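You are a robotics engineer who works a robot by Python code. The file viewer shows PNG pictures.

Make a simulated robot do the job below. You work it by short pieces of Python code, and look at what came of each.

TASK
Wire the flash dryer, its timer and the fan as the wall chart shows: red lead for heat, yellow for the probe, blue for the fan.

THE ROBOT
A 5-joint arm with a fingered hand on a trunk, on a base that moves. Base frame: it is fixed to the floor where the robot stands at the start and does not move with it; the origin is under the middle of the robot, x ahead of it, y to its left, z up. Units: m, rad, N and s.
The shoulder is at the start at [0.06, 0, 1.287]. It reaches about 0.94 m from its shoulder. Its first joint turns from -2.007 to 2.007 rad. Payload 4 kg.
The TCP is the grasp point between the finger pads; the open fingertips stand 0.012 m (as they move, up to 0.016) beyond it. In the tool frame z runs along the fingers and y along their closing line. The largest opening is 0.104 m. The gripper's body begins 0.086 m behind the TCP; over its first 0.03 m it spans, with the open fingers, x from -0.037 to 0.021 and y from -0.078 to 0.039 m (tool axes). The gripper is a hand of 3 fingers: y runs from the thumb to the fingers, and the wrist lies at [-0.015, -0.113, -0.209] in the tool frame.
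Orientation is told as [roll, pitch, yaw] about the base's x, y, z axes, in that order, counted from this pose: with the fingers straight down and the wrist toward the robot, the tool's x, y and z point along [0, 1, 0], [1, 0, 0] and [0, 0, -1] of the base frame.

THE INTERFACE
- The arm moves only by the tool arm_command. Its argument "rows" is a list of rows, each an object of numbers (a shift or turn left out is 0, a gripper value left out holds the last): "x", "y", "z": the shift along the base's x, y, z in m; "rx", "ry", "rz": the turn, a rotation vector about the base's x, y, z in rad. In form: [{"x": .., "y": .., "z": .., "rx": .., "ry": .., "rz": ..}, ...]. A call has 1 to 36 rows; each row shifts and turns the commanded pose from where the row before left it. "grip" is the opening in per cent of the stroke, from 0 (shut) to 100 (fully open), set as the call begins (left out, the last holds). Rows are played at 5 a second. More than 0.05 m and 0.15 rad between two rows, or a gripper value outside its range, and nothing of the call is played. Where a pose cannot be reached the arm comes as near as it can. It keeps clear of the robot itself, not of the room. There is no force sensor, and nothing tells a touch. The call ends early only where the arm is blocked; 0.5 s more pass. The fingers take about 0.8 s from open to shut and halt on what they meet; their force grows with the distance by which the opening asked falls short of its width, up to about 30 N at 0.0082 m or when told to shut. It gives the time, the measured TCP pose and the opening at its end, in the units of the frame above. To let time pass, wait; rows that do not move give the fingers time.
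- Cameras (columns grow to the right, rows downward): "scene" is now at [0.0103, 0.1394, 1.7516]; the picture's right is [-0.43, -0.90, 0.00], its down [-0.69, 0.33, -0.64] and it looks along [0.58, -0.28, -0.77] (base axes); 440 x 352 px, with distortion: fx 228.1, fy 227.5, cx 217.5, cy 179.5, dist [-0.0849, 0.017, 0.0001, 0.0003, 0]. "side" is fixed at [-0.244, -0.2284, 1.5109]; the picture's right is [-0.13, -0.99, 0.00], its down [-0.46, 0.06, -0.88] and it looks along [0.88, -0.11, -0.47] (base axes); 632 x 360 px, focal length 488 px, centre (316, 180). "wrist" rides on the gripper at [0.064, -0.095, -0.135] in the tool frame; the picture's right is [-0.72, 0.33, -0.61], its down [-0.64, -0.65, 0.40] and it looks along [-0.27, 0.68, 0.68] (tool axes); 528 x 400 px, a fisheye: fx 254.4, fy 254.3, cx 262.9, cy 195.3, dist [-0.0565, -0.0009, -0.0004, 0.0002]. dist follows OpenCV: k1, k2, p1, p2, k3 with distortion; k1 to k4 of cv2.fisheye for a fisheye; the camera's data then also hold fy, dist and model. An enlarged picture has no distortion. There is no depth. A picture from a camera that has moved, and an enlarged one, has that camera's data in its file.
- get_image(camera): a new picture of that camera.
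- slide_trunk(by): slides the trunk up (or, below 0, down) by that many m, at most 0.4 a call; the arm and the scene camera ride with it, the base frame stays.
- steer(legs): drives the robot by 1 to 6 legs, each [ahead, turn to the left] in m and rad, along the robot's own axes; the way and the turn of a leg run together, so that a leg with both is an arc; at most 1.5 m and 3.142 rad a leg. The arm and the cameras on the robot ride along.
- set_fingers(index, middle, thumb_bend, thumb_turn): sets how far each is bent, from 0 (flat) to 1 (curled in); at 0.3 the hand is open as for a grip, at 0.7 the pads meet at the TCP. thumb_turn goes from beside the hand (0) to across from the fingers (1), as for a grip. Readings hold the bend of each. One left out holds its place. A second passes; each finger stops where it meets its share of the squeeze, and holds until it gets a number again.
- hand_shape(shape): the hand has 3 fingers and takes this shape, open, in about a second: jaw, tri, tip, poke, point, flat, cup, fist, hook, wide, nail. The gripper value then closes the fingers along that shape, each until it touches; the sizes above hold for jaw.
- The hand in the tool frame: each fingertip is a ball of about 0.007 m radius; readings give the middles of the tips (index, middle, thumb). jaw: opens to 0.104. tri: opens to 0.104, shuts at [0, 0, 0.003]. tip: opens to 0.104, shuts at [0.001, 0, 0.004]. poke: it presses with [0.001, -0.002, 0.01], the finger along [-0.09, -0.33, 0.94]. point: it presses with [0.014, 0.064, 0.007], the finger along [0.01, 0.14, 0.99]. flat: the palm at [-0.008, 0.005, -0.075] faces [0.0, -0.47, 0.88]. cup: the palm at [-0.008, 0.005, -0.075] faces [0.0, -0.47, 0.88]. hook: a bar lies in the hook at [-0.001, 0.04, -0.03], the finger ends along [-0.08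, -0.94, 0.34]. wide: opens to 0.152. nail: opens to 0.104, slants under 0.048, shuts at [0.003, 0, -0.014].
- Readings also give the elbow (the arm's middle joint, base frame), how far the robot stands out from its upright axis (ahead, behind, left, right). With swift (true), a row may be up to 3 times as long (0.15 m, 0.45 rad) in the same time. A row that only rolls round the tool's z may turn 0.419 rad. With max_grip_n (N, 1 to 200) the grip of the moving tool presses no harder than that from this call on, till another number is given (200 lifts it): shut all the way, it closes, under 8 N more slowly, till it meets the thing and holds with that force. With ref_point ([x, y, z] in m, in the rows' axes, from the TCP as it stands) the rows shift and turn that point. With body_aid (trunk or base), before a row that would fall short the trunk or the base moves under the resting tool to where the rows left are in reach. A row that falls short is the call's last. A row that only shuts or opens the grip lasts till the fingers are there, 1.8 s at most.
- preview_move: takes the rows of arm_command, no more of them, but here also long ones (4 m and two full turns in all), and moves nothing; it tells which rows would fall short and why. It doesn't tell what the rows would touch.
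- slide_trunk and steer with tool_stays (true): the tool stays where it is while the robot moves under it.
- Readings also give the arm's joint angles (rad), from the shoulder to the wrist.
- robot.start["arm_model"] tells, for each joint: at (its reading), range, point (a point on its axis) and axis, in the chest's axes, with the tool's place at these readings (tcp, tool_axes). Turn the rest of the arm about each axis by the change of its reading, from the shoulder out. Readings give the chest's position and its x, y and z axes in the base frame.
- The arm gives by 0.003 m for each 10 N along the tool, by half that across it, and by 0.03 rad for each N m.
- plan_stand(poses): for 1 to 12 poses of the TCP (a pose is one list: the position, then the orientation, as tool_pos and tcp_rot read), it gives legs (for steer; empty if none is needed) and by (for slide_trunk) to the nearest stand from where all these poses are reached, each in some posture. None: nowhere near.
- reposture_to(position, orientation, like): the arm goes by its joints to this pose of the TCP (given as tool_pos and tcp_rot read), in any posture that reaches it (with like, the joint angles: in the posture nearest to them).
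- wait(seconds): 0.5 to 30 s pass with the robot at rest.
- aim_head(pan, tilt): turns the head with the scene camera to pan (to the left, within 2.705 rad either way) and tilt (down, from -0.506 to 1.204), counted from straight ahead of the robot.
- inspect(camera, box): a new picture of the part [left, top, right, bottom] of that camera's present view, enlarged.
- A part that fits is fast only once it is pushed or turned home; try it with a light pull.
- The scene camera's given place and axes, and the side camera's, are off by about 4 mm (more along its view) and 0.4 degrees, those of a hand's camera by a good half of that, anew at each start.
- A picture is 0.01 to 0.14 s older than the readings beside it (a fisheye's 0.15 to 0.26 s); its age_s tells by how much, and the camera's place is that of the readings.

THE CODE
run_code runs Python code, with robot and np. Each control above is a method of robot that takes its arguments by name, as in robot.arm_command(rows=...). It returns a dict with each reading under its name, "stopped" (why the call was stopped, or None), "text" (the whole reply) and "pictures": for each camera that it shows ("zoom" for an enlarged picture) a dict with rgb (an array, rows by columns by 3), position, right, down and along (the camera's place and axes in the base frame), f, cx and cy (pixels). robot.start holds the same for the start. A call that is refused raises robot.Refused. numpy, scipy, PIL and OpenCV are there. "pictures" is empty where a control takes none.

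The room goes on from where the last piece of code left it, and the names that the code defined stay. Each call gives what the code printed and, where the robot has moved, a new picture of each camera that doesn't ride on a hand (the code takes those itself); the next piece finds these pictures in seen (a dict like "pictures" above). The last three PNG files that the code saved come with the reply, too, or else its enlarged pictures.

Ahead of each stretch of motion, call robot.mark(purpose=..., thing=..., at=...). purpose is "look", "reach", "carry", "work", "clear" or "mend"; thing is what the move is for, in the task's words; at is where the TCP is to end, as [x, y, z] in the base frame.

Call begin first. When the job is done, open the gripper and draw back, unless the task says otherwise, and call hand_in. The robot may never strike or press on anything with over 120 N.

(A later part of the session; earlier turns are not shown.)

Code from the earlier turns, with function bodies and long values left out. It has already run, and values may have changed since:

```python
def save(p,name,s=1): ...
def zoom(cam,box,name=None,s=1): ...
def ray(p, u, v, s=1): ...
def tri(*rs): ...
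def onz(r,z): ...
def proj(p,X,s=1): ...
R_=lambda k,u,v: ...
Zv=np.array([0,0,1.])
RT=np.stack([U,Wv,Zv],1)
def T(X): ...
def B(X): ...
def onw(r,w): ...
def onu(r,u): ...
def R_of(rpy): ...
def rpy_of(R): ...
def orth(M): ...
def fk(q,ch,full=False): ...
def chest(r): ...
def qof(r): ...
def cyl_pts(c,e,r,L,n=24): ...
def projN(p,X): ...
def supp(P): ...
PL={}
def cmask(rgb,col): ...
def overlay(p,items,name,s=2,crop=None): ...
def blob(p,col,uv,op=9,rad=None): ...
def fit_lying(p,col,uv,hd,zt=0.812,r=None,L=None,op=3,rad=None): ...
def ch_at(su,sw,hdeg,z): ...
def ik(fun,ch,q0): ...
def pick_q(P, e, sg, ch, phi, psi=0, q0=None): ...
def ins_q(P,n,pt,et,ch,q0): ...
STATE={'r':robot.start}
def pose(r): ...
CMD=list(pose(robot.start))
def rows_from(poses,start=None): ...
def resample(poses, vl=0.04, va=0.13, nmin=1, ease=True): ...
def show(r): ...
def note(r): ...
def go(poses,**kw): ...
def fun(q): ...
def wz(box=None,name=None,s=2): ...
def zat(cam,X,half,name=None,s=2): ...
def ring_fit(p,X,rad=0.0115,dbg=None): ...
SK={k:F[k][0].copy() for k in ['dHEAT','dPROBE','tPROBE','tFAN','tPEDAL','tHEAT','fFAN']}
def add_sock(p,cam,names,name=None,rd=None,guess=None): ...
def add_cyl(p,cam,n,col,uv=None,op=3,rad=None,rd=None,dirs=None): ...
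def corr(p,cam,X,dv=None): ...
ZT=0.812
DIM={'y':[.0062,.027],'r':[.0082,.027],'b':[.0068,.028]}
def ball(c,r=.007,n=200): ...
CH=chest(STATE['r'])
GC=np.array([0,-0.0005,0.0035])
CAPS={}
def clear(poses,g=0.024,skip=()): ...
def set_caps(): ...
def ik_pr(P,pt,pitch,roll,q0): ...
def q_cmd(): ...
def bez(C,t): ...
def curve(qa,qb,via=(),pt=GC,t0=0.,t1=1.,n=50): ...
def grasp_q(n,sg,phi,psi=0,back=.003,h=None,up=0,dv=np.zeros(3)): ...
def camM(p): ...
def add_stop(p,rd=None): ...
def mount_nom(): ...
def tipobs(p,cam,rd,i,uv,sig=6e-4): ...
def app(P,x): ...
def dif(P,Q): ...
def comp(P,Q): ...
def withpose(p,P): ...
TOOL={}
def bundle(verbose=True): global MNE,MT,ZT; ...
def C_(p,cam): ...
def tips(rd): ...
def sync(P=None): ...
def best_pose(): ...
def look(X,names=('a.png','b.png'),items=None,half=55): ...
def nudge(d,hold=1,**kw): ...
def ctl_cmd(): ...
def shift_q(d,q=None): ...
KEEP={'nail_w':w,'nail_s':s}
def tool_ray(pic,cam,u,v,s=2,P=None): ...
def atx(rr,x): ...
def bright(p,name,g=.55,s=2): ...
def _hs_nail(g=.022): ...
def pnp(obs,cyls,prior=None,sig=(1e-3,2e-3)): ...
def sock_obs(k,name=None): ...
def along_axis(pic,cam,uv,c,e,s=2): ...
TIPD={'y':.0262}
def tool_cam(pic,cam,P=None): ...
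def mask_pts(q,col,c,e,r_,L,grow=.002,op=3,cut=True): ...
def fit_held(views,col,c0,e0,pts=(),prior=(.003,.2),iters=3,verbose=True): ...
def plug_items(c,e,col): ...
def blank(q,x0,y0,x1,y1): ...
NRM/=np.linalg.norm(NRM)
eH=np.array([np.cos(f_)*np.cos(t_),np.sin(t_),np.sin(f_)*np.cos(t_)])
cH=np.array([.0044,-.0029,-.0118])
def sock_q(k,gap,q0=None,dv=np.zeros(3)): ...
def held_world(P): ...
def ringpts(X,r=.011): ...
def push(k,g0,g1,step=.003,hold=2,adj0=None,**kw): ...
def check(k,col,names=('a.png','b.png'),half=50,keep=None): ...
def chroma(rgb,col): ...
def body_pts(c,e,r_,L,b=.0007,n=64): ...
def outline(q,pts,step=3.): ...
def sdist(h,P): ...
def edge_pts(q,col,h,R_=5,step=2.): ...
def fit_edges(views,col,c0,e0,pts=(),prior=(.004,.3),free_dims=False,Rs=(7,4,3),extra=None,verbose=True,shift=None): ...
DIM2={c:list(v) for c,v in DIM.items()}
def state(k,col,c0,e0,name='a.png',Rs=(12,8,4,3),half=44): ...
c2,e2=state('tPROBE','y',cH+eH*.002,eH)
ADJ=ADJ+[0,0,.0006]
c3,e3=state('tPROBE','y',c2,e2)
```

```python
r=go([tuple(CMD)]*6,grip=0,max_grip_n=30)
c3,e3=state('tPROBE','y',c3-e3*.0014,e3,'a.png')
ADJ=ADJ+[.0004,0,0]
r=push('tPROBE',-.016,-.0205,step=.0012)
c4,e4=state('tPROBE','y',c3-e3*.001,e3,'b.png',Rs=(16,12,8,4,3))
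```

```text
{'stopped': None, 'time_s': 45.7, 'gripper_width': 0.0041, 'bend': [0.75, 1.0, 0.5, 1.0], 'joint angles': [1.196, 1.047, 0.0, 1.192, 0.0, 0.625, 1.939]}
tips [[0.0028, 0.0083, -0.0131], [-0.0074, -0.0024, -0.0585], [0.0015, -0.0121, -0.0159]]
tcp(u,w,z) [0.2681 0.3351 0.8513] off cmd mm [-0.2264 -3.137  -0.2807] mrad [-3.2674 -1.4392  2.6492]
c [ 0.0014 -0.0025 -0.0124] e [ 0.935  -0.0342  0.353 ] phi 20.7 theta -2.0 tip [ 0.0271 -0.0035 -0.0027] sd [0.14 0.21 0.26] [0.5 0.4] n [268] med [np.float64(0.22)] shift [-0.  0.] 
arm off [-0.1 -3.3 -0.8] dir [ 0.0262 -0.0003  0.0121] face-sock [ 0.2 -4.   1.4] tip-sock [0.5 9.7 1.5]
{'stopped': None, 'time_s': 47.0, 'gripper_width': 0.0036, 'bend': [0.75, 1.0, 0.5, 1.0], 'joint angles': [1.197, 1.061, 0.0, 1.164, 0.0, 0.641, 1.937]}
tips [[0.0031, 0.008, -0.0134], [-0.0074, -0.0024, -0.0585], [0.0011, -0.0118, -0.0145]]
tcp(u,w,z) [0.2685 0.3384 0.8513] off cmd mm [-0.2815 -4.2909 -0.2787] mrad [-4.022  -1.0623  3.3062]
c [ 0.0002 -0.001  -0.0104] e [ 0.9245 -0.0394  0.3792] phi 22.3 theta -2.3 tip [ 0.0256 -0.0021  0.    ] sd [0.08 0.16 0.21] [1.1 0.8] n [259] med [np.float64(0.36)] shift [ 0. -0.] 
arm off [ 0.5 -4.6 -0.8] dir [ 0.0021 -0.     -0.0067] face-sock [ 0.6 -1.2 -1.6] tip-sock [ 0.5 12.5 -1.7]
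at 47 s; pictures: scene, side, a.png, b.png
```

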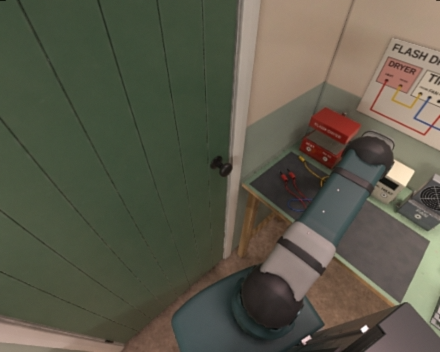

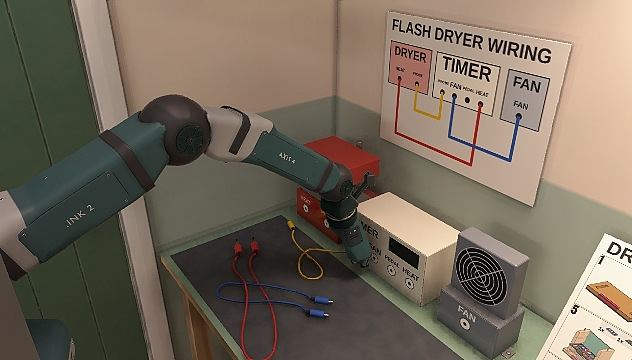

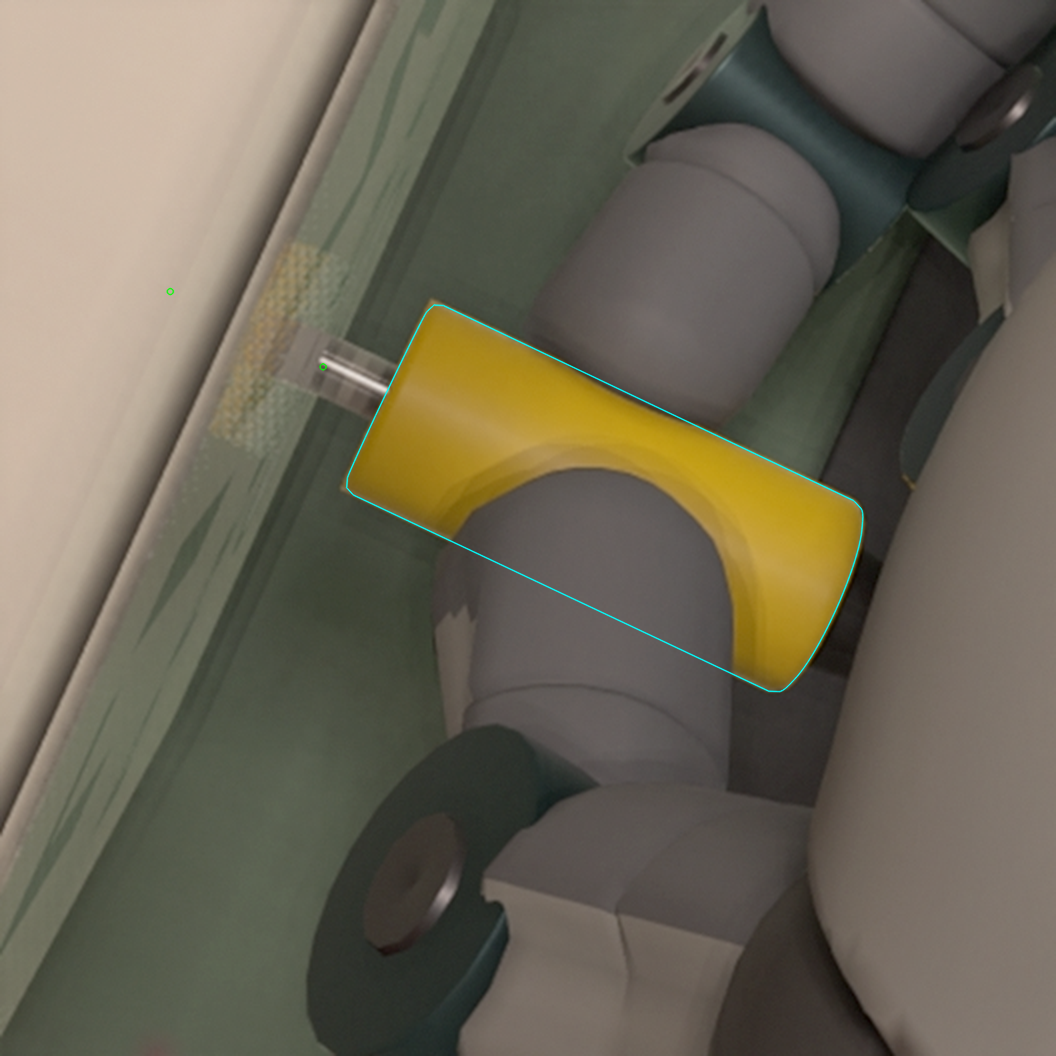

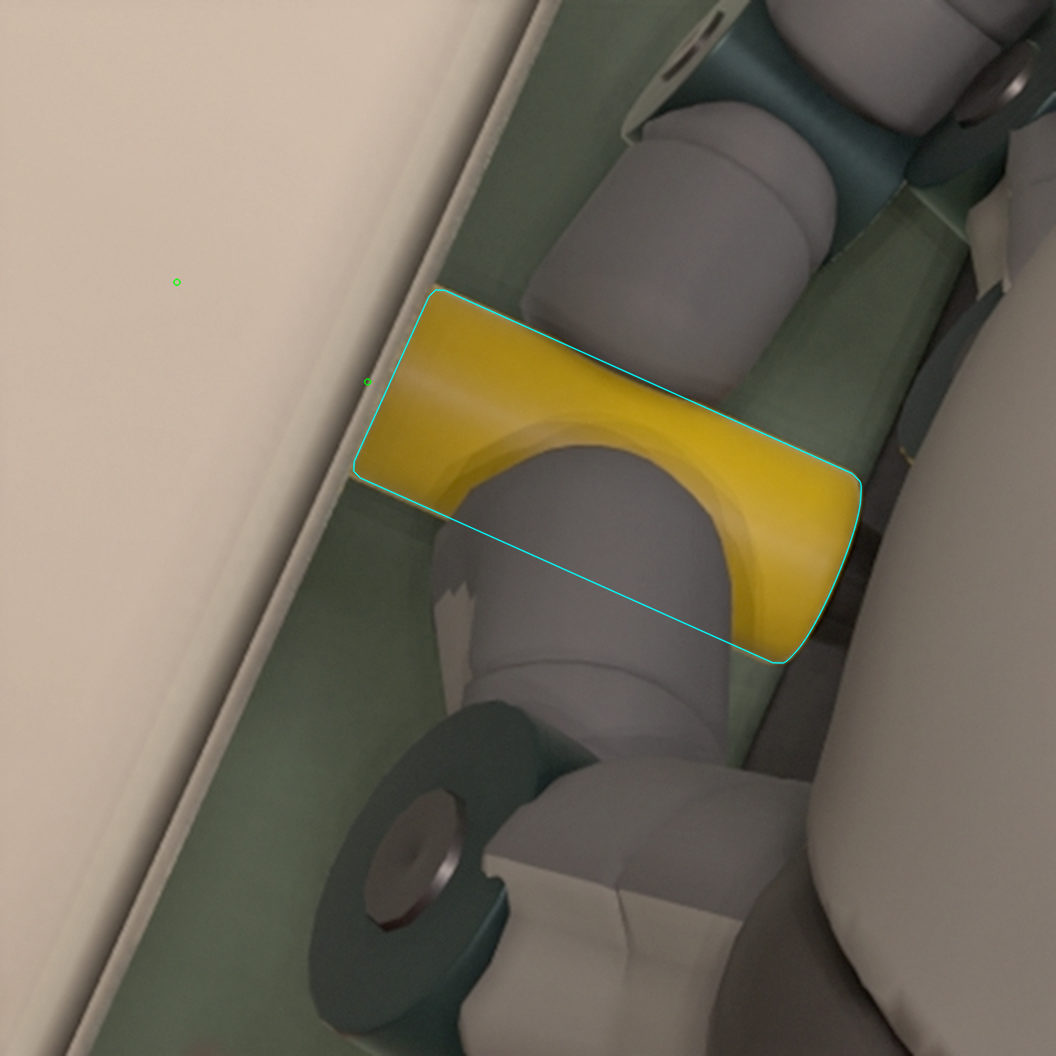

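```python
r=push('tPROBE',-.0205,-.023,step=.0012)
c5,e5=state('tPROBE','y',c4,e4,'b.png',Rs=(12,8,4,3))
s=zat('side',SK['tPROBE']-NRM*.02,53,'a.png')
```

```text
{'stopped': None, 'time_s': 48.2, 'gripper_width': 0.0036, 'bend': [0.75, 1.0, 0.5, 1.0], 'joint angles': [1.197, 1.065, 0.0, 1.159, 0.0, 0.644, 1.937]}
tips [[0.0031, 0.008, -0.0134], [-0.0074, -0.0024, -0.0585], [0.0011, -0.0118, -0.0145]]
tcp(u,w,z) [0.2685 0.3386 0.8513] off cmd mm [-0.1734 -6.6147 -0.2781] mrad [-4.8335 -1.9243  1.9613]
c [ 0.0001 -0.0012 -0.0107] e [ 0.9228 -0.0436  0.3828] phi 22.5 theta -2.5 tip [ 0.0255 -0.0024 -0.0001] sd [0.36 0.48 0.56] [1.2 0.9] n [261] med [np.float64(0.91)] shift [ 0. -0.] 
arm off [ 0.7 -6.9 -0.8] dir [-0.0028 -0.0001 -0.0077] face-sock [ 0.6 -1.1 -1.3] tip-sock [ 0.5 12.6 -1.5]
at 48 s; pictures: scene, side, b.png, a.png
```

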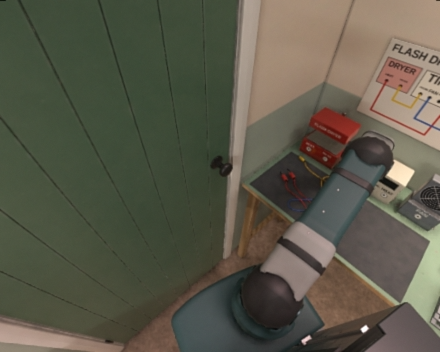

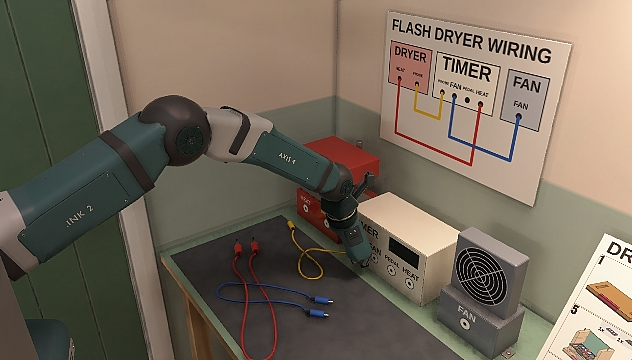

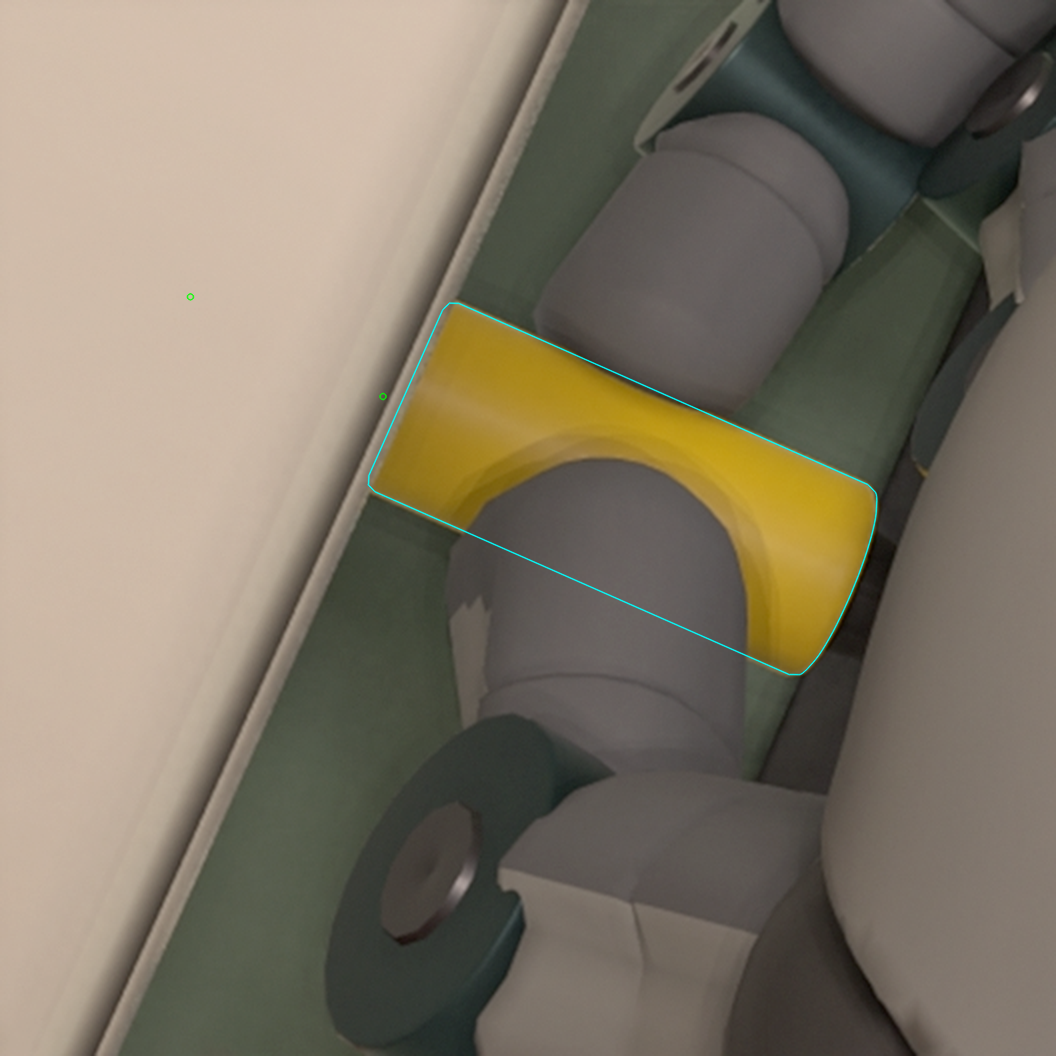

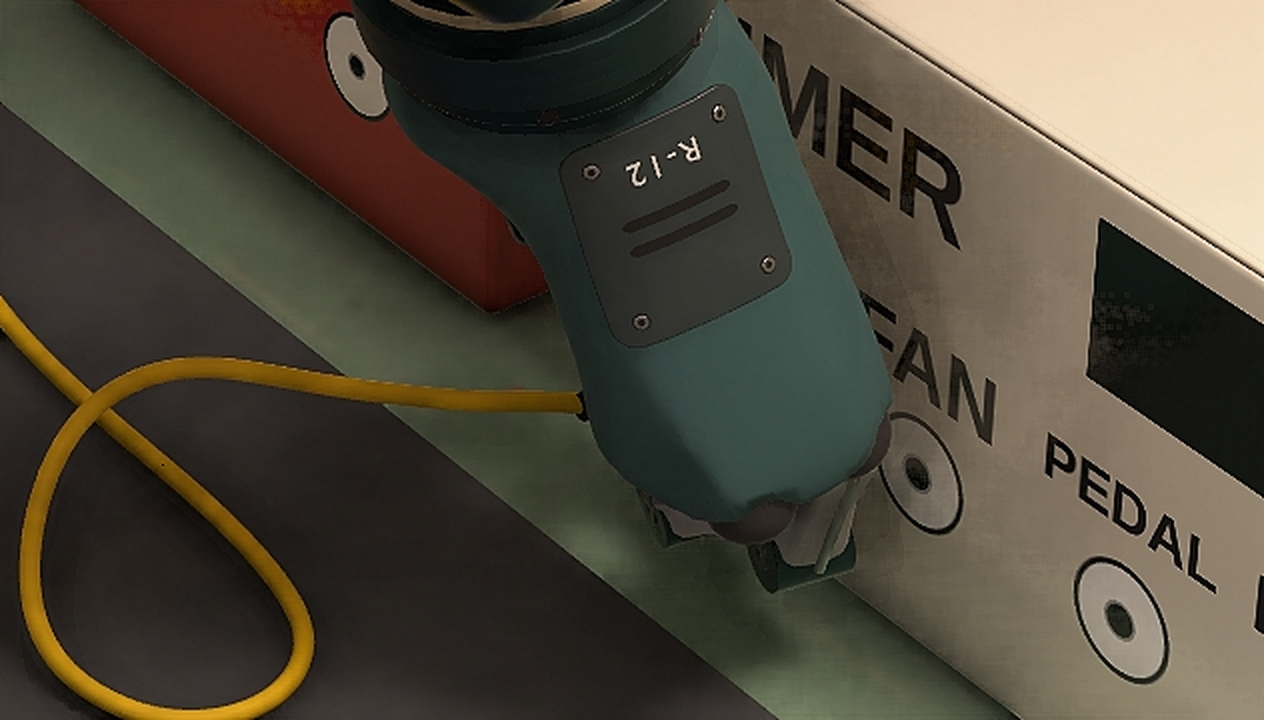

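```python
r=push('tPROBE',-.023,-.0138,step=.003,hold=2)
c6,e6=state('tPROBE','y',c5,e5,'b.png',Rs=(12,8,4,3))
```

```text
{'stopped': None, 'time_s': 49.5, 'gripper_width': 0.0032, 'bend': [0.75, 1.0, 0.5, 1.0], 'joint angles': [1.194, 1.047, 0.0, 1.189, 0.0, 0.625, 1.939]}
tips [[0.0031, 0.008, -0.0134], [-0.0074, -0.0024, -0.0585], [0.0033, -0.0124, -0.0154]]
tcp(u,w,z) [0.2679 0.3369 0.8512] off cmd mm [-0.8987  0.905  -0.3802] mrad [-2.5152 -1.3915  2.9913]
c [ 0.0029 -0.0026 -0.0119] e [ 0.9369 -0.0375  0.3475] phi 20.4 theta -2.1 tip [ 0.0287 -0.0036 -0.0023] sd [0.18 0.23 0.29] [0.9 0.6] n [216] med [np.float64(0.16)] shift [-0. -0.] 
arm off [-0.8  0.4 -0.6] dir [ 0.0269 -0.0004  0.0201] face-sock [ 0.1 -0.8  1.8] tip-sock [ 0.4 12.8  2.1]
at 50 s; pictures: scene, side, b.png
```

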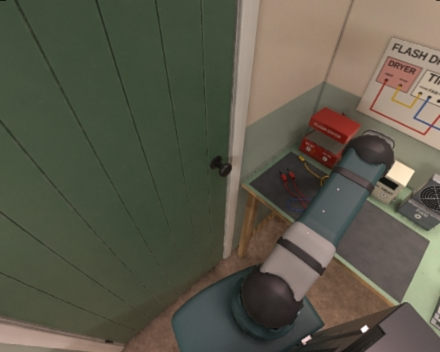

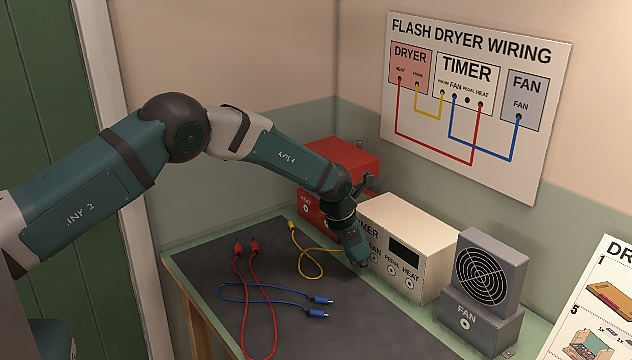

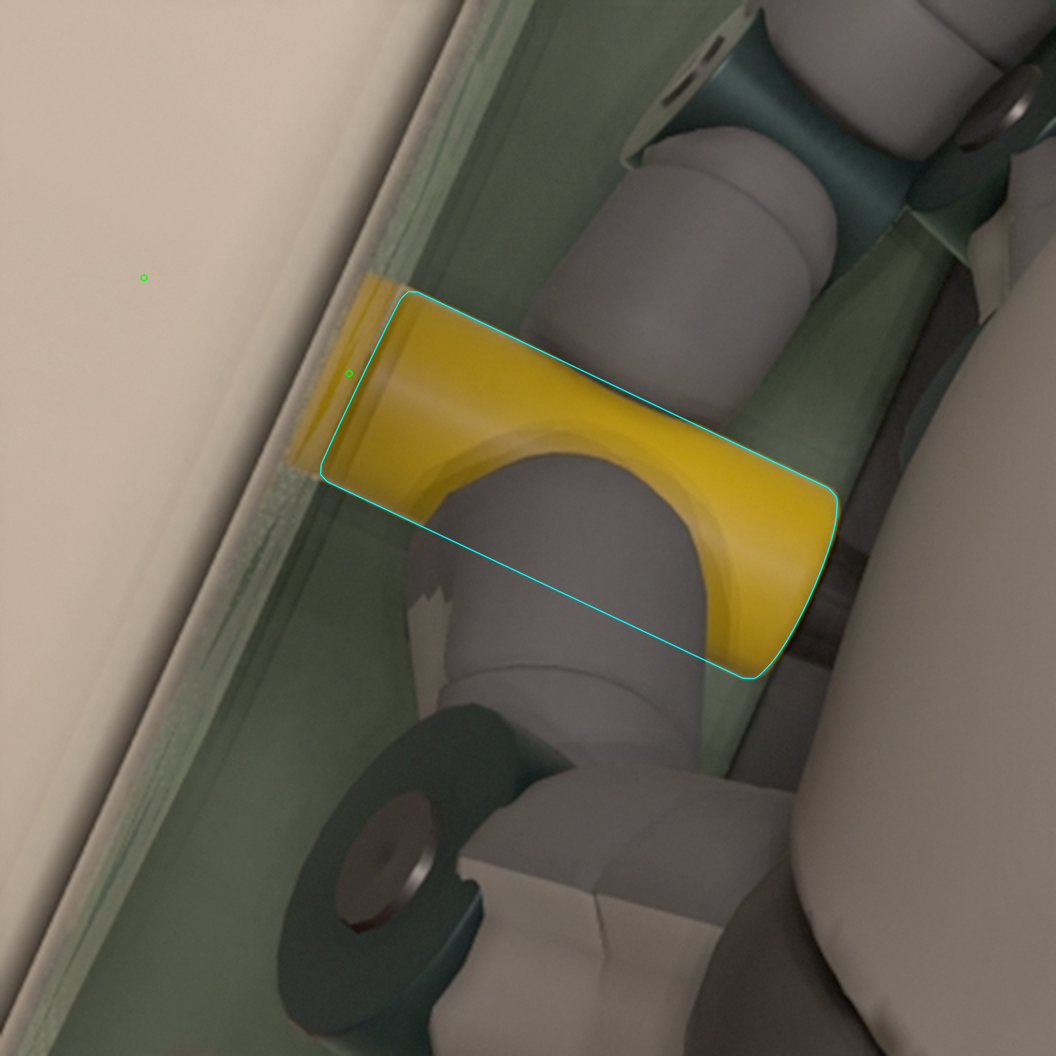

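```python
qa=q_cmd(); p0,Ra=fk(qa,CH); G0=p0+Ra@GC
qb=ik_pr(G0+RT@[0.0,-0.045,0.035],GC,qa[1:4].sum()-.1,qa[4]-.15,qa)
robot.mark(purpose='clear',thing='yellow lead, let go of the plug in the timer PROBE socket',at=[float(x) for x in fk(qb,CH)[0]])
P=resample(curve(qa,qb,[G0-Ra[:,2]*.025],t0=.3,n=20),.018,.1); 
CAPS['y1']=(SK['tPROBE'],SK['tPROBE']-NRM*.028,.006); clear(P,g=.022)
r=go([tuple(CMD)]+P+[P[-1]],grip=21)
s=zat('side',PL['y2'][0],53); c,e,r_,L,res=fit_lying(C_(s,'side'),'y',proj(C_(s,'side'),PL['y2'][0]),.4,zt=ZT,r=DIM['y'][0],L=DIM['y'][1]); PL['y2']=(c,e,r_,L); et=RT.T@e; print('y2',T(c),np.degrees(np.arctan2(-et[0],et[1])),res)
overlay(C_(s,'side'),[cyl_pts(*PL['y2'])],'a.png')
Pb=best_pose(); TOOL[r['time_s']]=Pb; w=zat('wrist',SK['tPROBE']-NRM*.014,44); add_stop(w); KEEP['y1done']=w
_=overlay(C_(w,'wrist'),[cyl_pts(SK['tPROBE']-NRM*.0138,NRM,*DIM2['y']),ringpts(SK['tPROBE'])],'b.png')
```

```text
clearance mm (row, part): {'timer': (np.float64(12.7), 0, 1), 'mat': (np.float64(18.4), 0, 4), 'y1': (np.float64(8.4), 0, 0)}
{'stopped': None, 'time_s': 51.7, 'gripper_width': 0.0216, 'bend': [0.72, 0.93, 0.5, 1.0], 'joint angles': [1.196, 0.836, 0.0, 1.529, 0.0, 0.393, 1.792]}
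tips [[0.0024, 0.0176, -0.014], [-0.0085, -0.0037, -0.0467], [0.0029, -0.0186, -0.0154]]
tcp(u,w,z) [0.2683 0.2929 0.8865] off cmd mm [-0.4611  1.9029 -0.1013] mrad [ 2.1261  0.4067 -2.2886]
y2 [0.0676 0.2997 0.8287] 75.20473123249106 0.6100267185783432
at 52 s; pictures: scene, side, a.png, b.png
```

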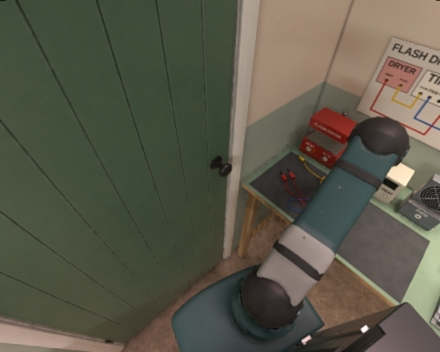

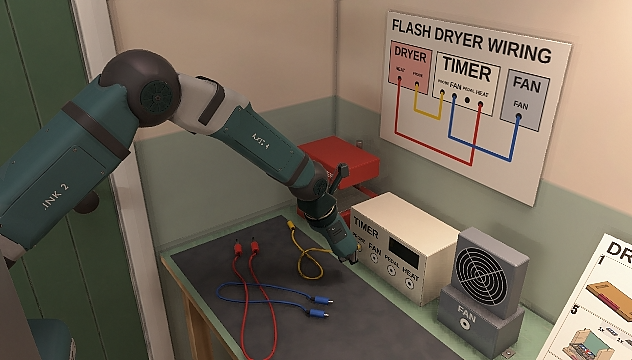

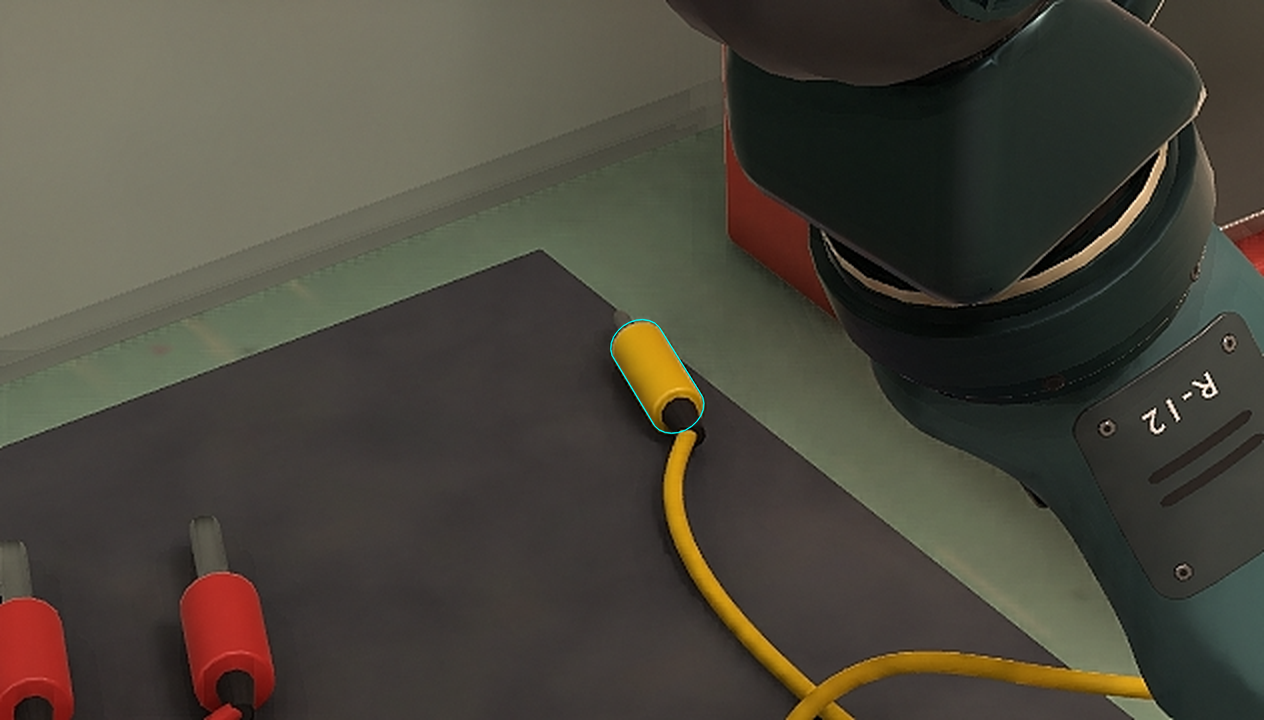

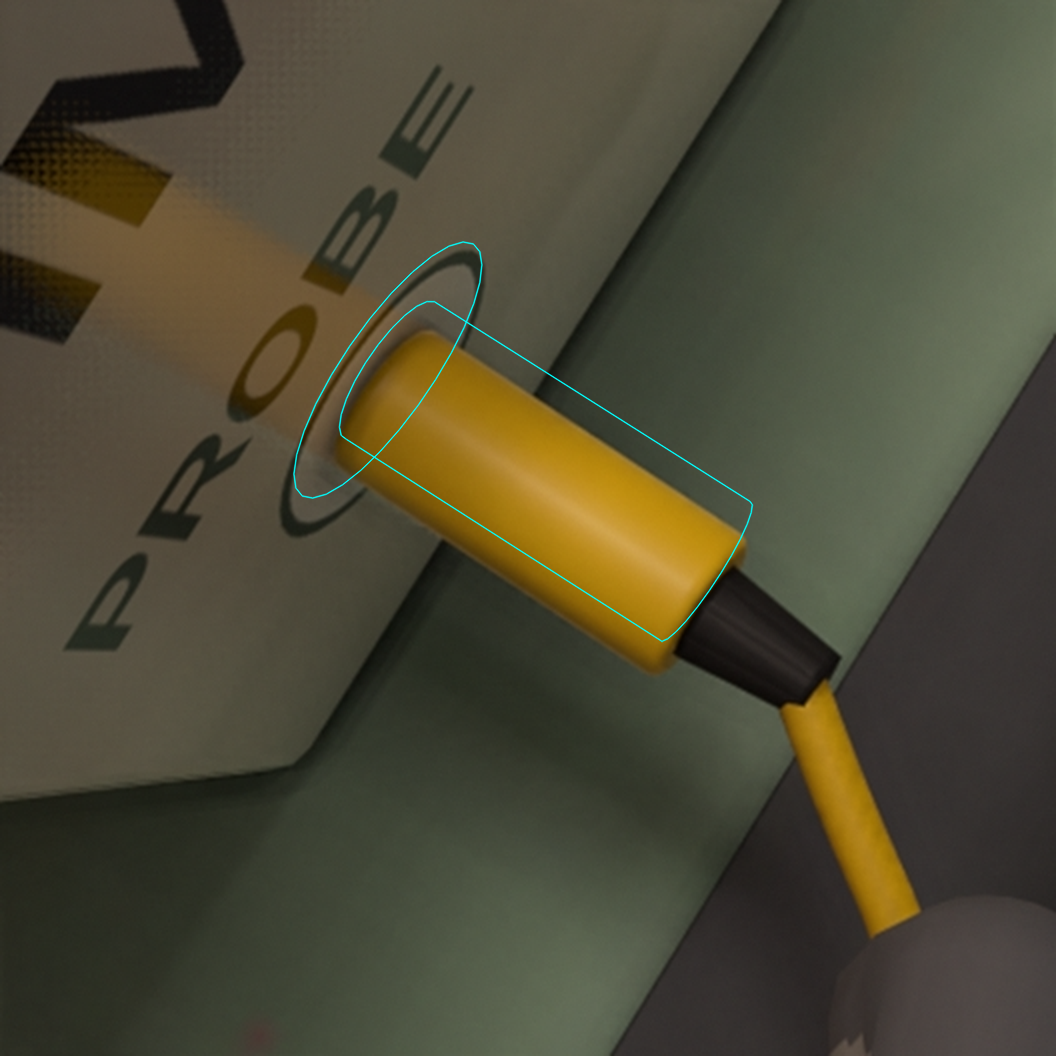

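```python
def _hs_wide(g=.05):
    h=g/2; S=[((0,h+.007,.0037),.007),((0,-h-.008,.0033),.008),((.003,h+.011,-.014),.009),((.008,.04,-.038),.010),((.013,.034,-.06),.010),((.013,.028,-.085),.013),
     ((-.017,.027,-.043),.0095),((-.018,.03,-.06),.010),((-.018,.028,-.085),.013),((-.012,.002,-.036),.0085),((-.0095,-.004,-.047),.007),
     ((0,-h-.017,-.02),.010),((.002,-.045,-.05),.012),((.003,-.048,-.075),.018),((-.008,-.01,-.10),.028),((-.008,-.045,-.105),.03),((-.015,-.06,-.14),.042),((-.015,-.085,-.172),.045),((-.015,-.113,-.209),.055),
     ((.067,-.103,-.143),.019),((.04,-.09,-.15),.01)]
    return np.array([s[0] for s in S]),np.array([s[1] for s in S])
def pose_q(P,pt,sg,phi,psi):
    phi,psi=np.radians([phi,psi])
    def fun(p,R): return np.r_[p+R@pt-P,.2*(R[2,1]+np.sin(psi)),.2*(sg*R[2,0]-np.sin(phi)*np.cos(psi))]
    d=CH[1].T@(P-CH[0]); q,err=ik(fun,CH,[-np.arctan2(d[1],d[0]-.06),1.1,1.4,-.2,sg*.9]); assert err<1e-5; return q
set_caps(); CAPS['y1']=(SK['tPROBE'],SK['tPROBE']-NRM*.038,.006)
IW=np.array([0,.032,.004]); c,e=PL['y2'][:2]; yd=np.cross(e,Zv)
I0=c-e*.002+yd*.018; I0[2]=ZT+.0085
q_h=pose_q(I0+[0,0,.016],IW,1,36,3); q_0=pose_q(I0,IW,1,36,3); q_1=pose_q(I0-yd*.029,IW,1,36,3)
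hand_spheres=_hs_wide
print('theta',np.degrees(np.arcsin(fk(q_0,CH)[1][:,1]@e))); clear([fk(q_0,CH),fk(q_1,CH)],g=.05)
qa=q_cmd(); D=curve(qa,q_h,[B([.2,.25,.92]),I0+RT@[.01,-.01,.08]],pt=IW,t1=.85); P=resample(D,.03,.125); print(len(P)); clear(P,g=.05)
robot.mark(purpose='reach',thing='yellow lead, plug for the dryer PROBE socket',at=[float(x) for x in fk(q_0,CH)[0]])
r=go(P+[P[-1]]*2,grip=50)
w,s=look(c+[0,0,.01],items=[cyl_pts(*PL['y2'])],half=75); print([T(t) for t in tips(r)])
```

```text
theta -3.4057611578210314
clearance mm (row, part): {'dryer': (np.float64(17.6), 0, 3), 'mat': (np.float64(15.6), 0, 2), 'y2': (np.float64(-1.6), 1, 0)}
13
clearance mm (row, part): {'dryer': (np.float64(17.6), 12, 3), 'y2': (np.float64(13.0), 12, 0), 'y1': (np.float64(10.5), 0, 0)}
{'stopped': None, 'time_s': 54.8, 'gripper_width': 0.0526, 'bend': [0.56, 0.93, 0.38, 1.0], 'joint angles': [0.913, 0.988, 0.0, 1.515, 0.0, -0.19, 0.927]}
tips [[-0.0003, 0.0329, -0.011], [-0.0085, -0.0037, -0.0467], [0.0004, -0.0339, -0.012]]
tcp(u,w,z) [0.0641 0.2866 0.8513] off cmd mm [-2.2547  0.9396 -0.8523] mrad [ 1.8174  1.1687 -1.8117]
[array([0.0822, 0.3158, 0.8586]), array([0.0974, 0.2735, 0.8844]), array([0.0613, 0.2525, 0.8633])]
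at 55 s; pictures: scene, side, a.png, b.png
```

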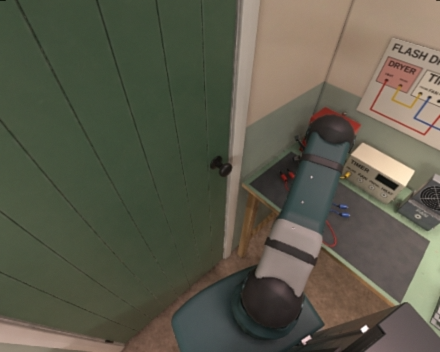

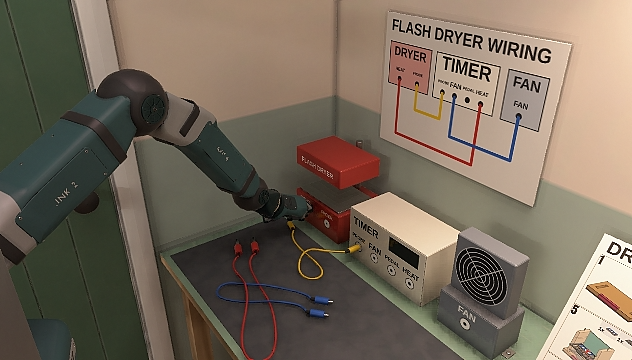

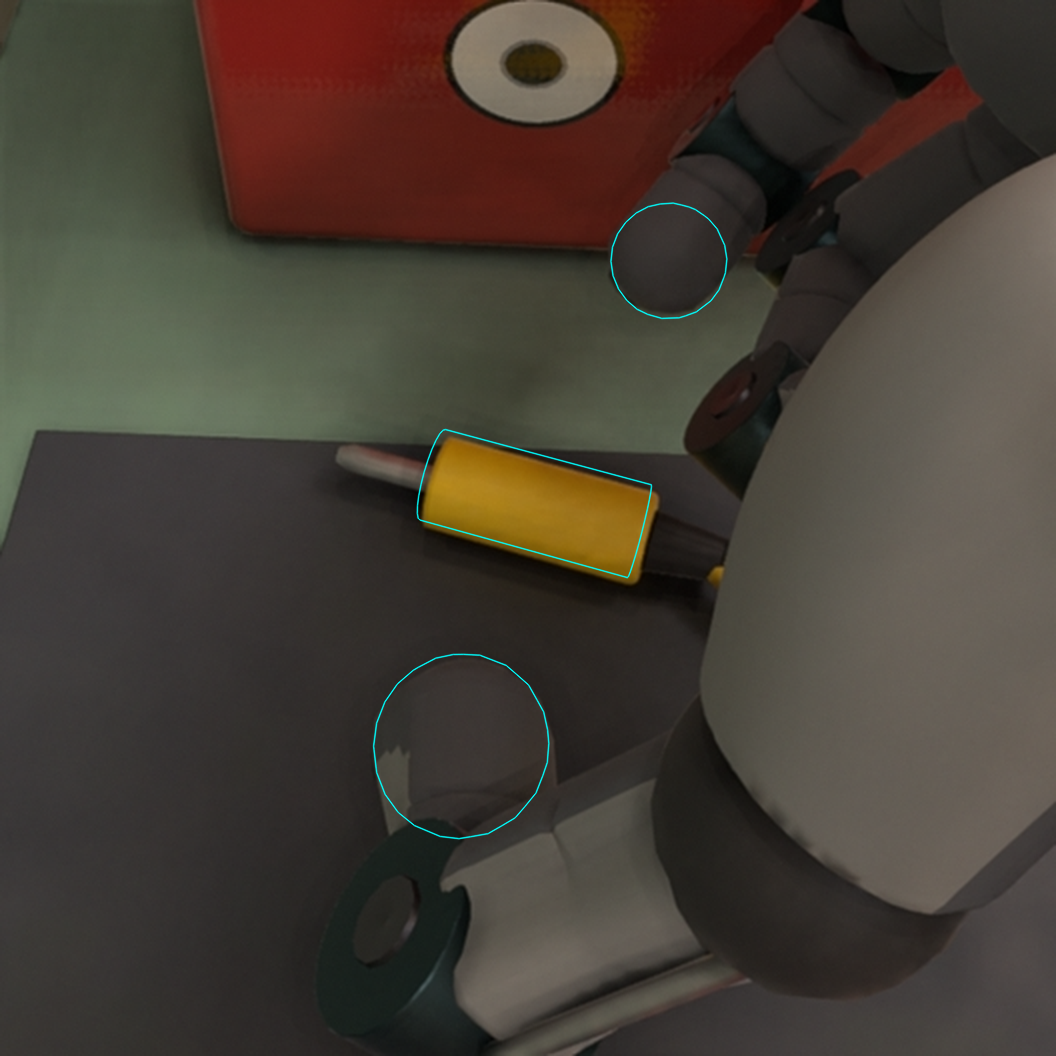

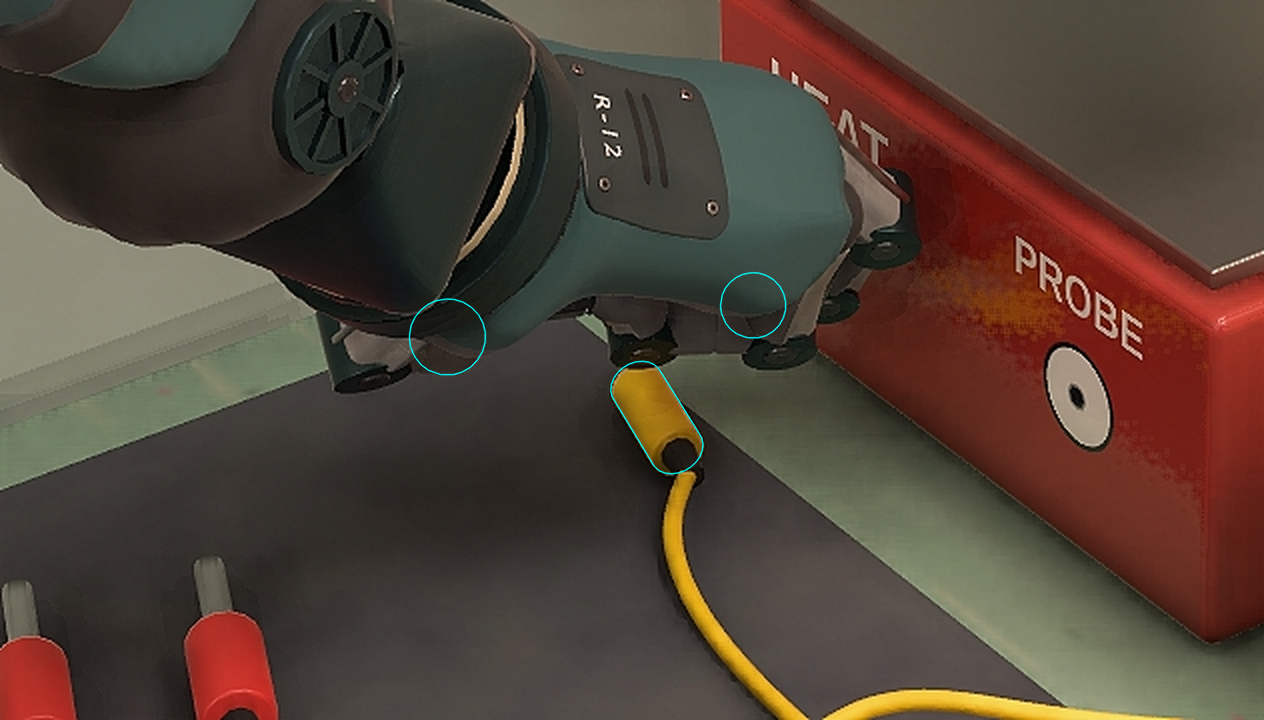

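```python
Pb=TOOL[r['time_s']]
for x in (-.002,0,.002):
    a=atx(tool_ray(s,'side',885,245),x); print('PIP',a,T(Pb[0]+Pb[1]@(a+[.008,0,0])))
for x in (-.004,-.006):
    a=atx(tool_ray(s,'side',835,305),x); print('DIP',a,T(Pb[0]+Pb[1]@(a+[.007,0,0])))
for x in (-.008,-.01):
    a=atx(tool_ray(s,'side',370,378),x); print('thumb IP',a)
bright(zat('side',Pb[0]+Pb[1]@[0,.05,-.03],53),'a.png',.6); bright(zat('wrist',Pb[0]+Pb[1]@[0,.05,-.03],44),'b.png',.6)
```

```text
PIP [-0.002   0.0558 -0.0403] [0.1014 0.335  0.8847]
PIP [-0.      0.0572 -0.0354] [0.0975 0.3376 0.8819]
PIP [ 0.002   0.0587 -0.0305] [0.0937 0.3403 0.8791]
DIP [-0.004   0.0495 -0.0149] [0.0872 0.3319 0.8628]
DIP [-0.006   0.0481 -0.0199] [0.0911 0.3292 0.8658]
thumb IP [-0.008  -0.0524 -0.0153]
thumb IP [-0.01   -0.0533 -0.0204]
at 55 s; pictures: a.png, b.png
```

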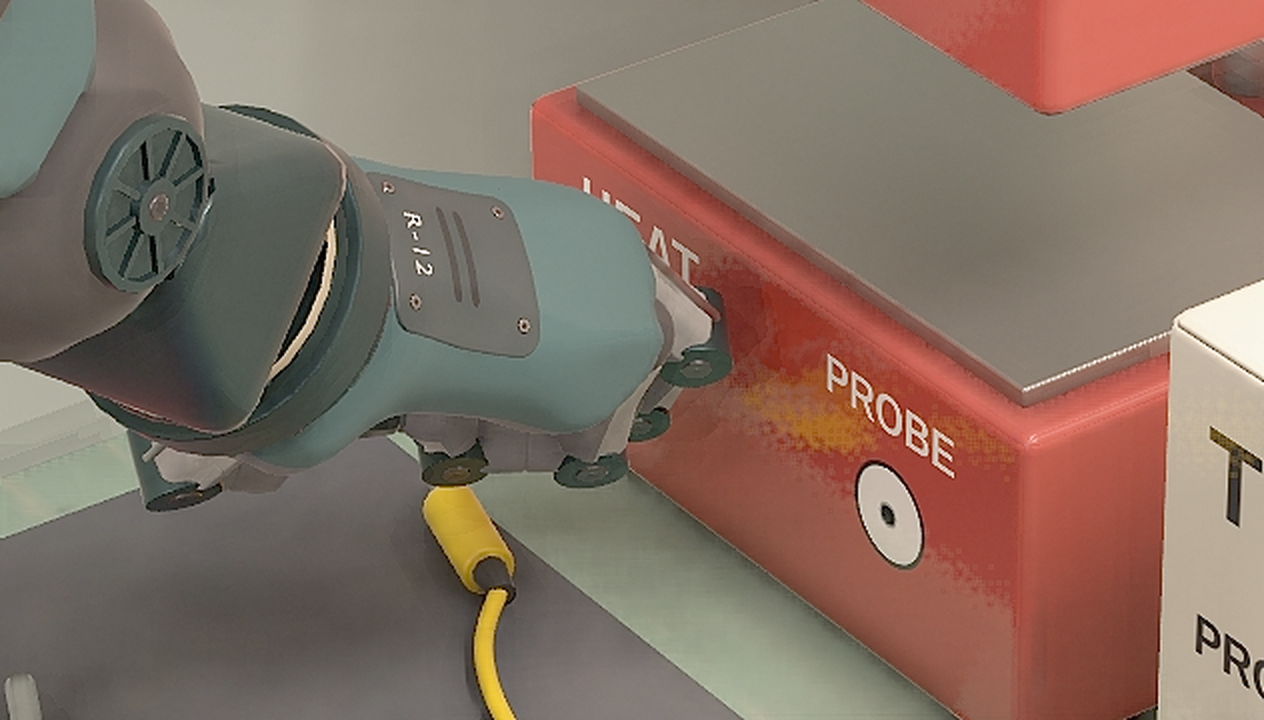

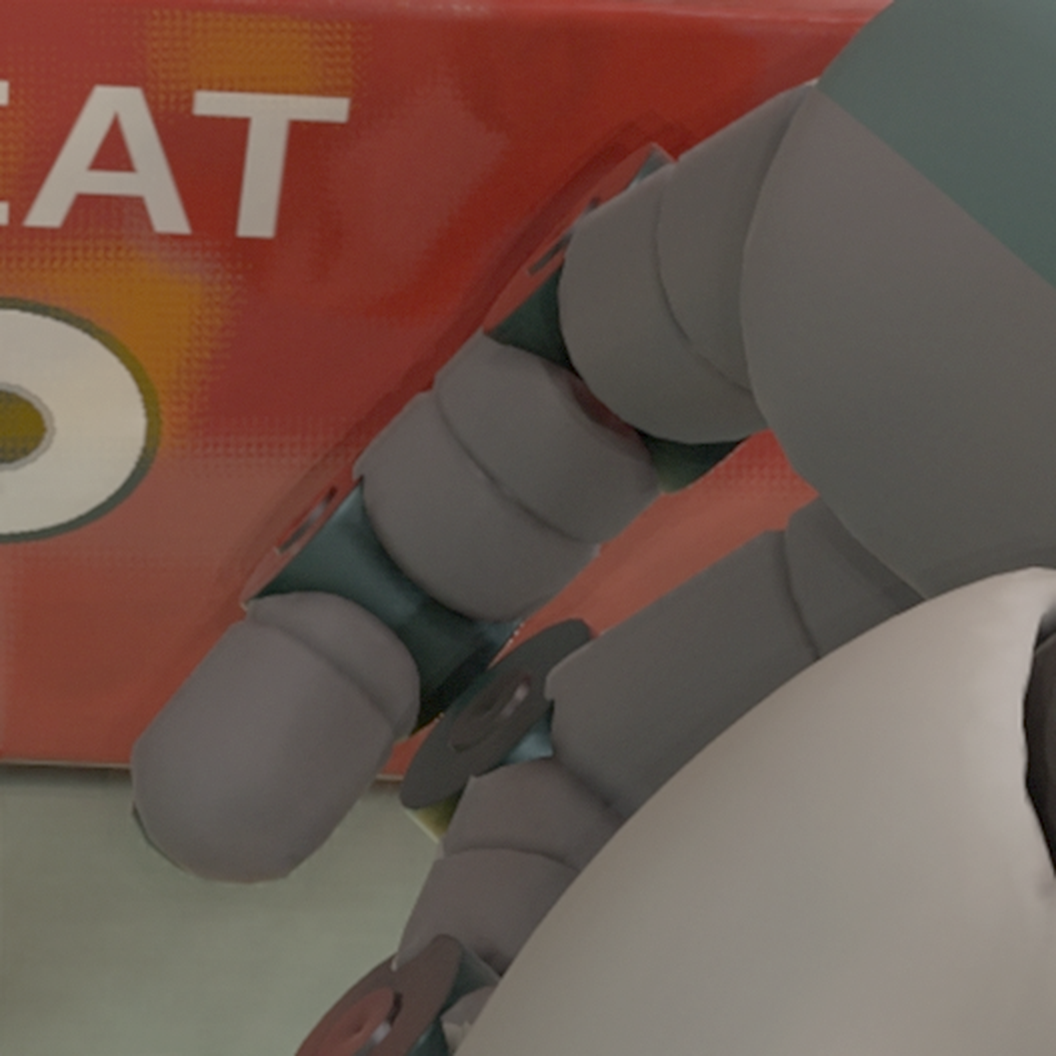

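```python
IW=np.array([0,.033,-.011]); c,e=PL['y2'][:2]; yd=np.cross(e,Zv)
I0=c-e*.0005+yd*.015; I0[2]=ZT+.0082
q_0=pose_q(I0,IW,1,35,1); qa=q_cmd()
P=resample(curve(qa,q_0,[I0+[0,0,.018]],pt=IW,t1=.6,n=20),.009,.1)
print('PIP w',[round(T(p+R@[.007,.057,-.037])[1],4) for p,R in P])
r=go(P+[P[-1]])
p0,Ra=fk(q_0,CH); G=p0+Ra@GC-yd*.005; G[2]=ZT+.0085; q_1=pose_q(G,GC,1,35,0)
P=resample(curve(q_0,q_1,n=6),.003,.1)
r=go(P+[P[-1]]*3,grip=21,max_grip_n=5)
hand_spheres=_hs_nail
o1=sock_obs('dHEAT'); TOOL[r['time_s']]=pnp([o1],[]); print('off',RT.T@(TOOL[r['time_s']][0]-CMD[0])*1e3)
w,s=look(G,items=[cyl_pts(*PL['y2'])]); print([T(t) for t in tips(r)]); bright(s,'c.png')
```

```text
PIP w [np.float64(0.3361), np.float64(0.3357), np.float64(0.3353), np.float64(0.3352), np.float64(0.3351), np.float64(0.3351)]
{'stopped': None, 'time_s': 56.3, 'gripper_width': 0.0526, 'bend': [0.56, 0.93, 0.38, 1.0], 'joint angles': [0.901, 1.052, 0.0, 1.489, 0.0, -0.244, 0.883]}
tips [[-0.0003, 0.0329, -0.011], [-0.0085, -0.0037, -0.0467], [0.0004, -0.0339, -0.012]]
tcp(u,w,z) [0.0568 0.2829 0.8227] off cmd mm [-0.0552 -0.9149  0.1874] mrad [-0.5148  7.557  -5.3122]
{'stopped': None, 'time_s': 58.2, 'gripper_width': 0.0212, 'bend': [0.72, 0.94, 0.5, 1.0], 'joint angles': [0.897, 1.058, 0.0, 1.501, 0.0, -0.271, 0.862]}
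tips [[0.002, 0.0178, -0.0141], [-0.0087, -0.0044, -0.0493], [0.0019, -0.0189, -0.0156]]
tcp(u,w,z) [0.0555 0.2792 0.8188] off cmd mm [-0.1226  0.0584  1.1032] mrad [-4.3443 -0.7783 -0.8506]
dHEAT r 11.05 res 0.023 shift [ 0.7 -0.   0.2]
off [ 0.4649 -0.406   0.8317]
[array([0.0669, 0.2943, 0.8312]), array([0.0892, 0.2655, 0.854 ]), array([0.0584, 0.2586, 0.8325])]
at 59 s; pictures: scene, side, a.png, b.png, c.png
```

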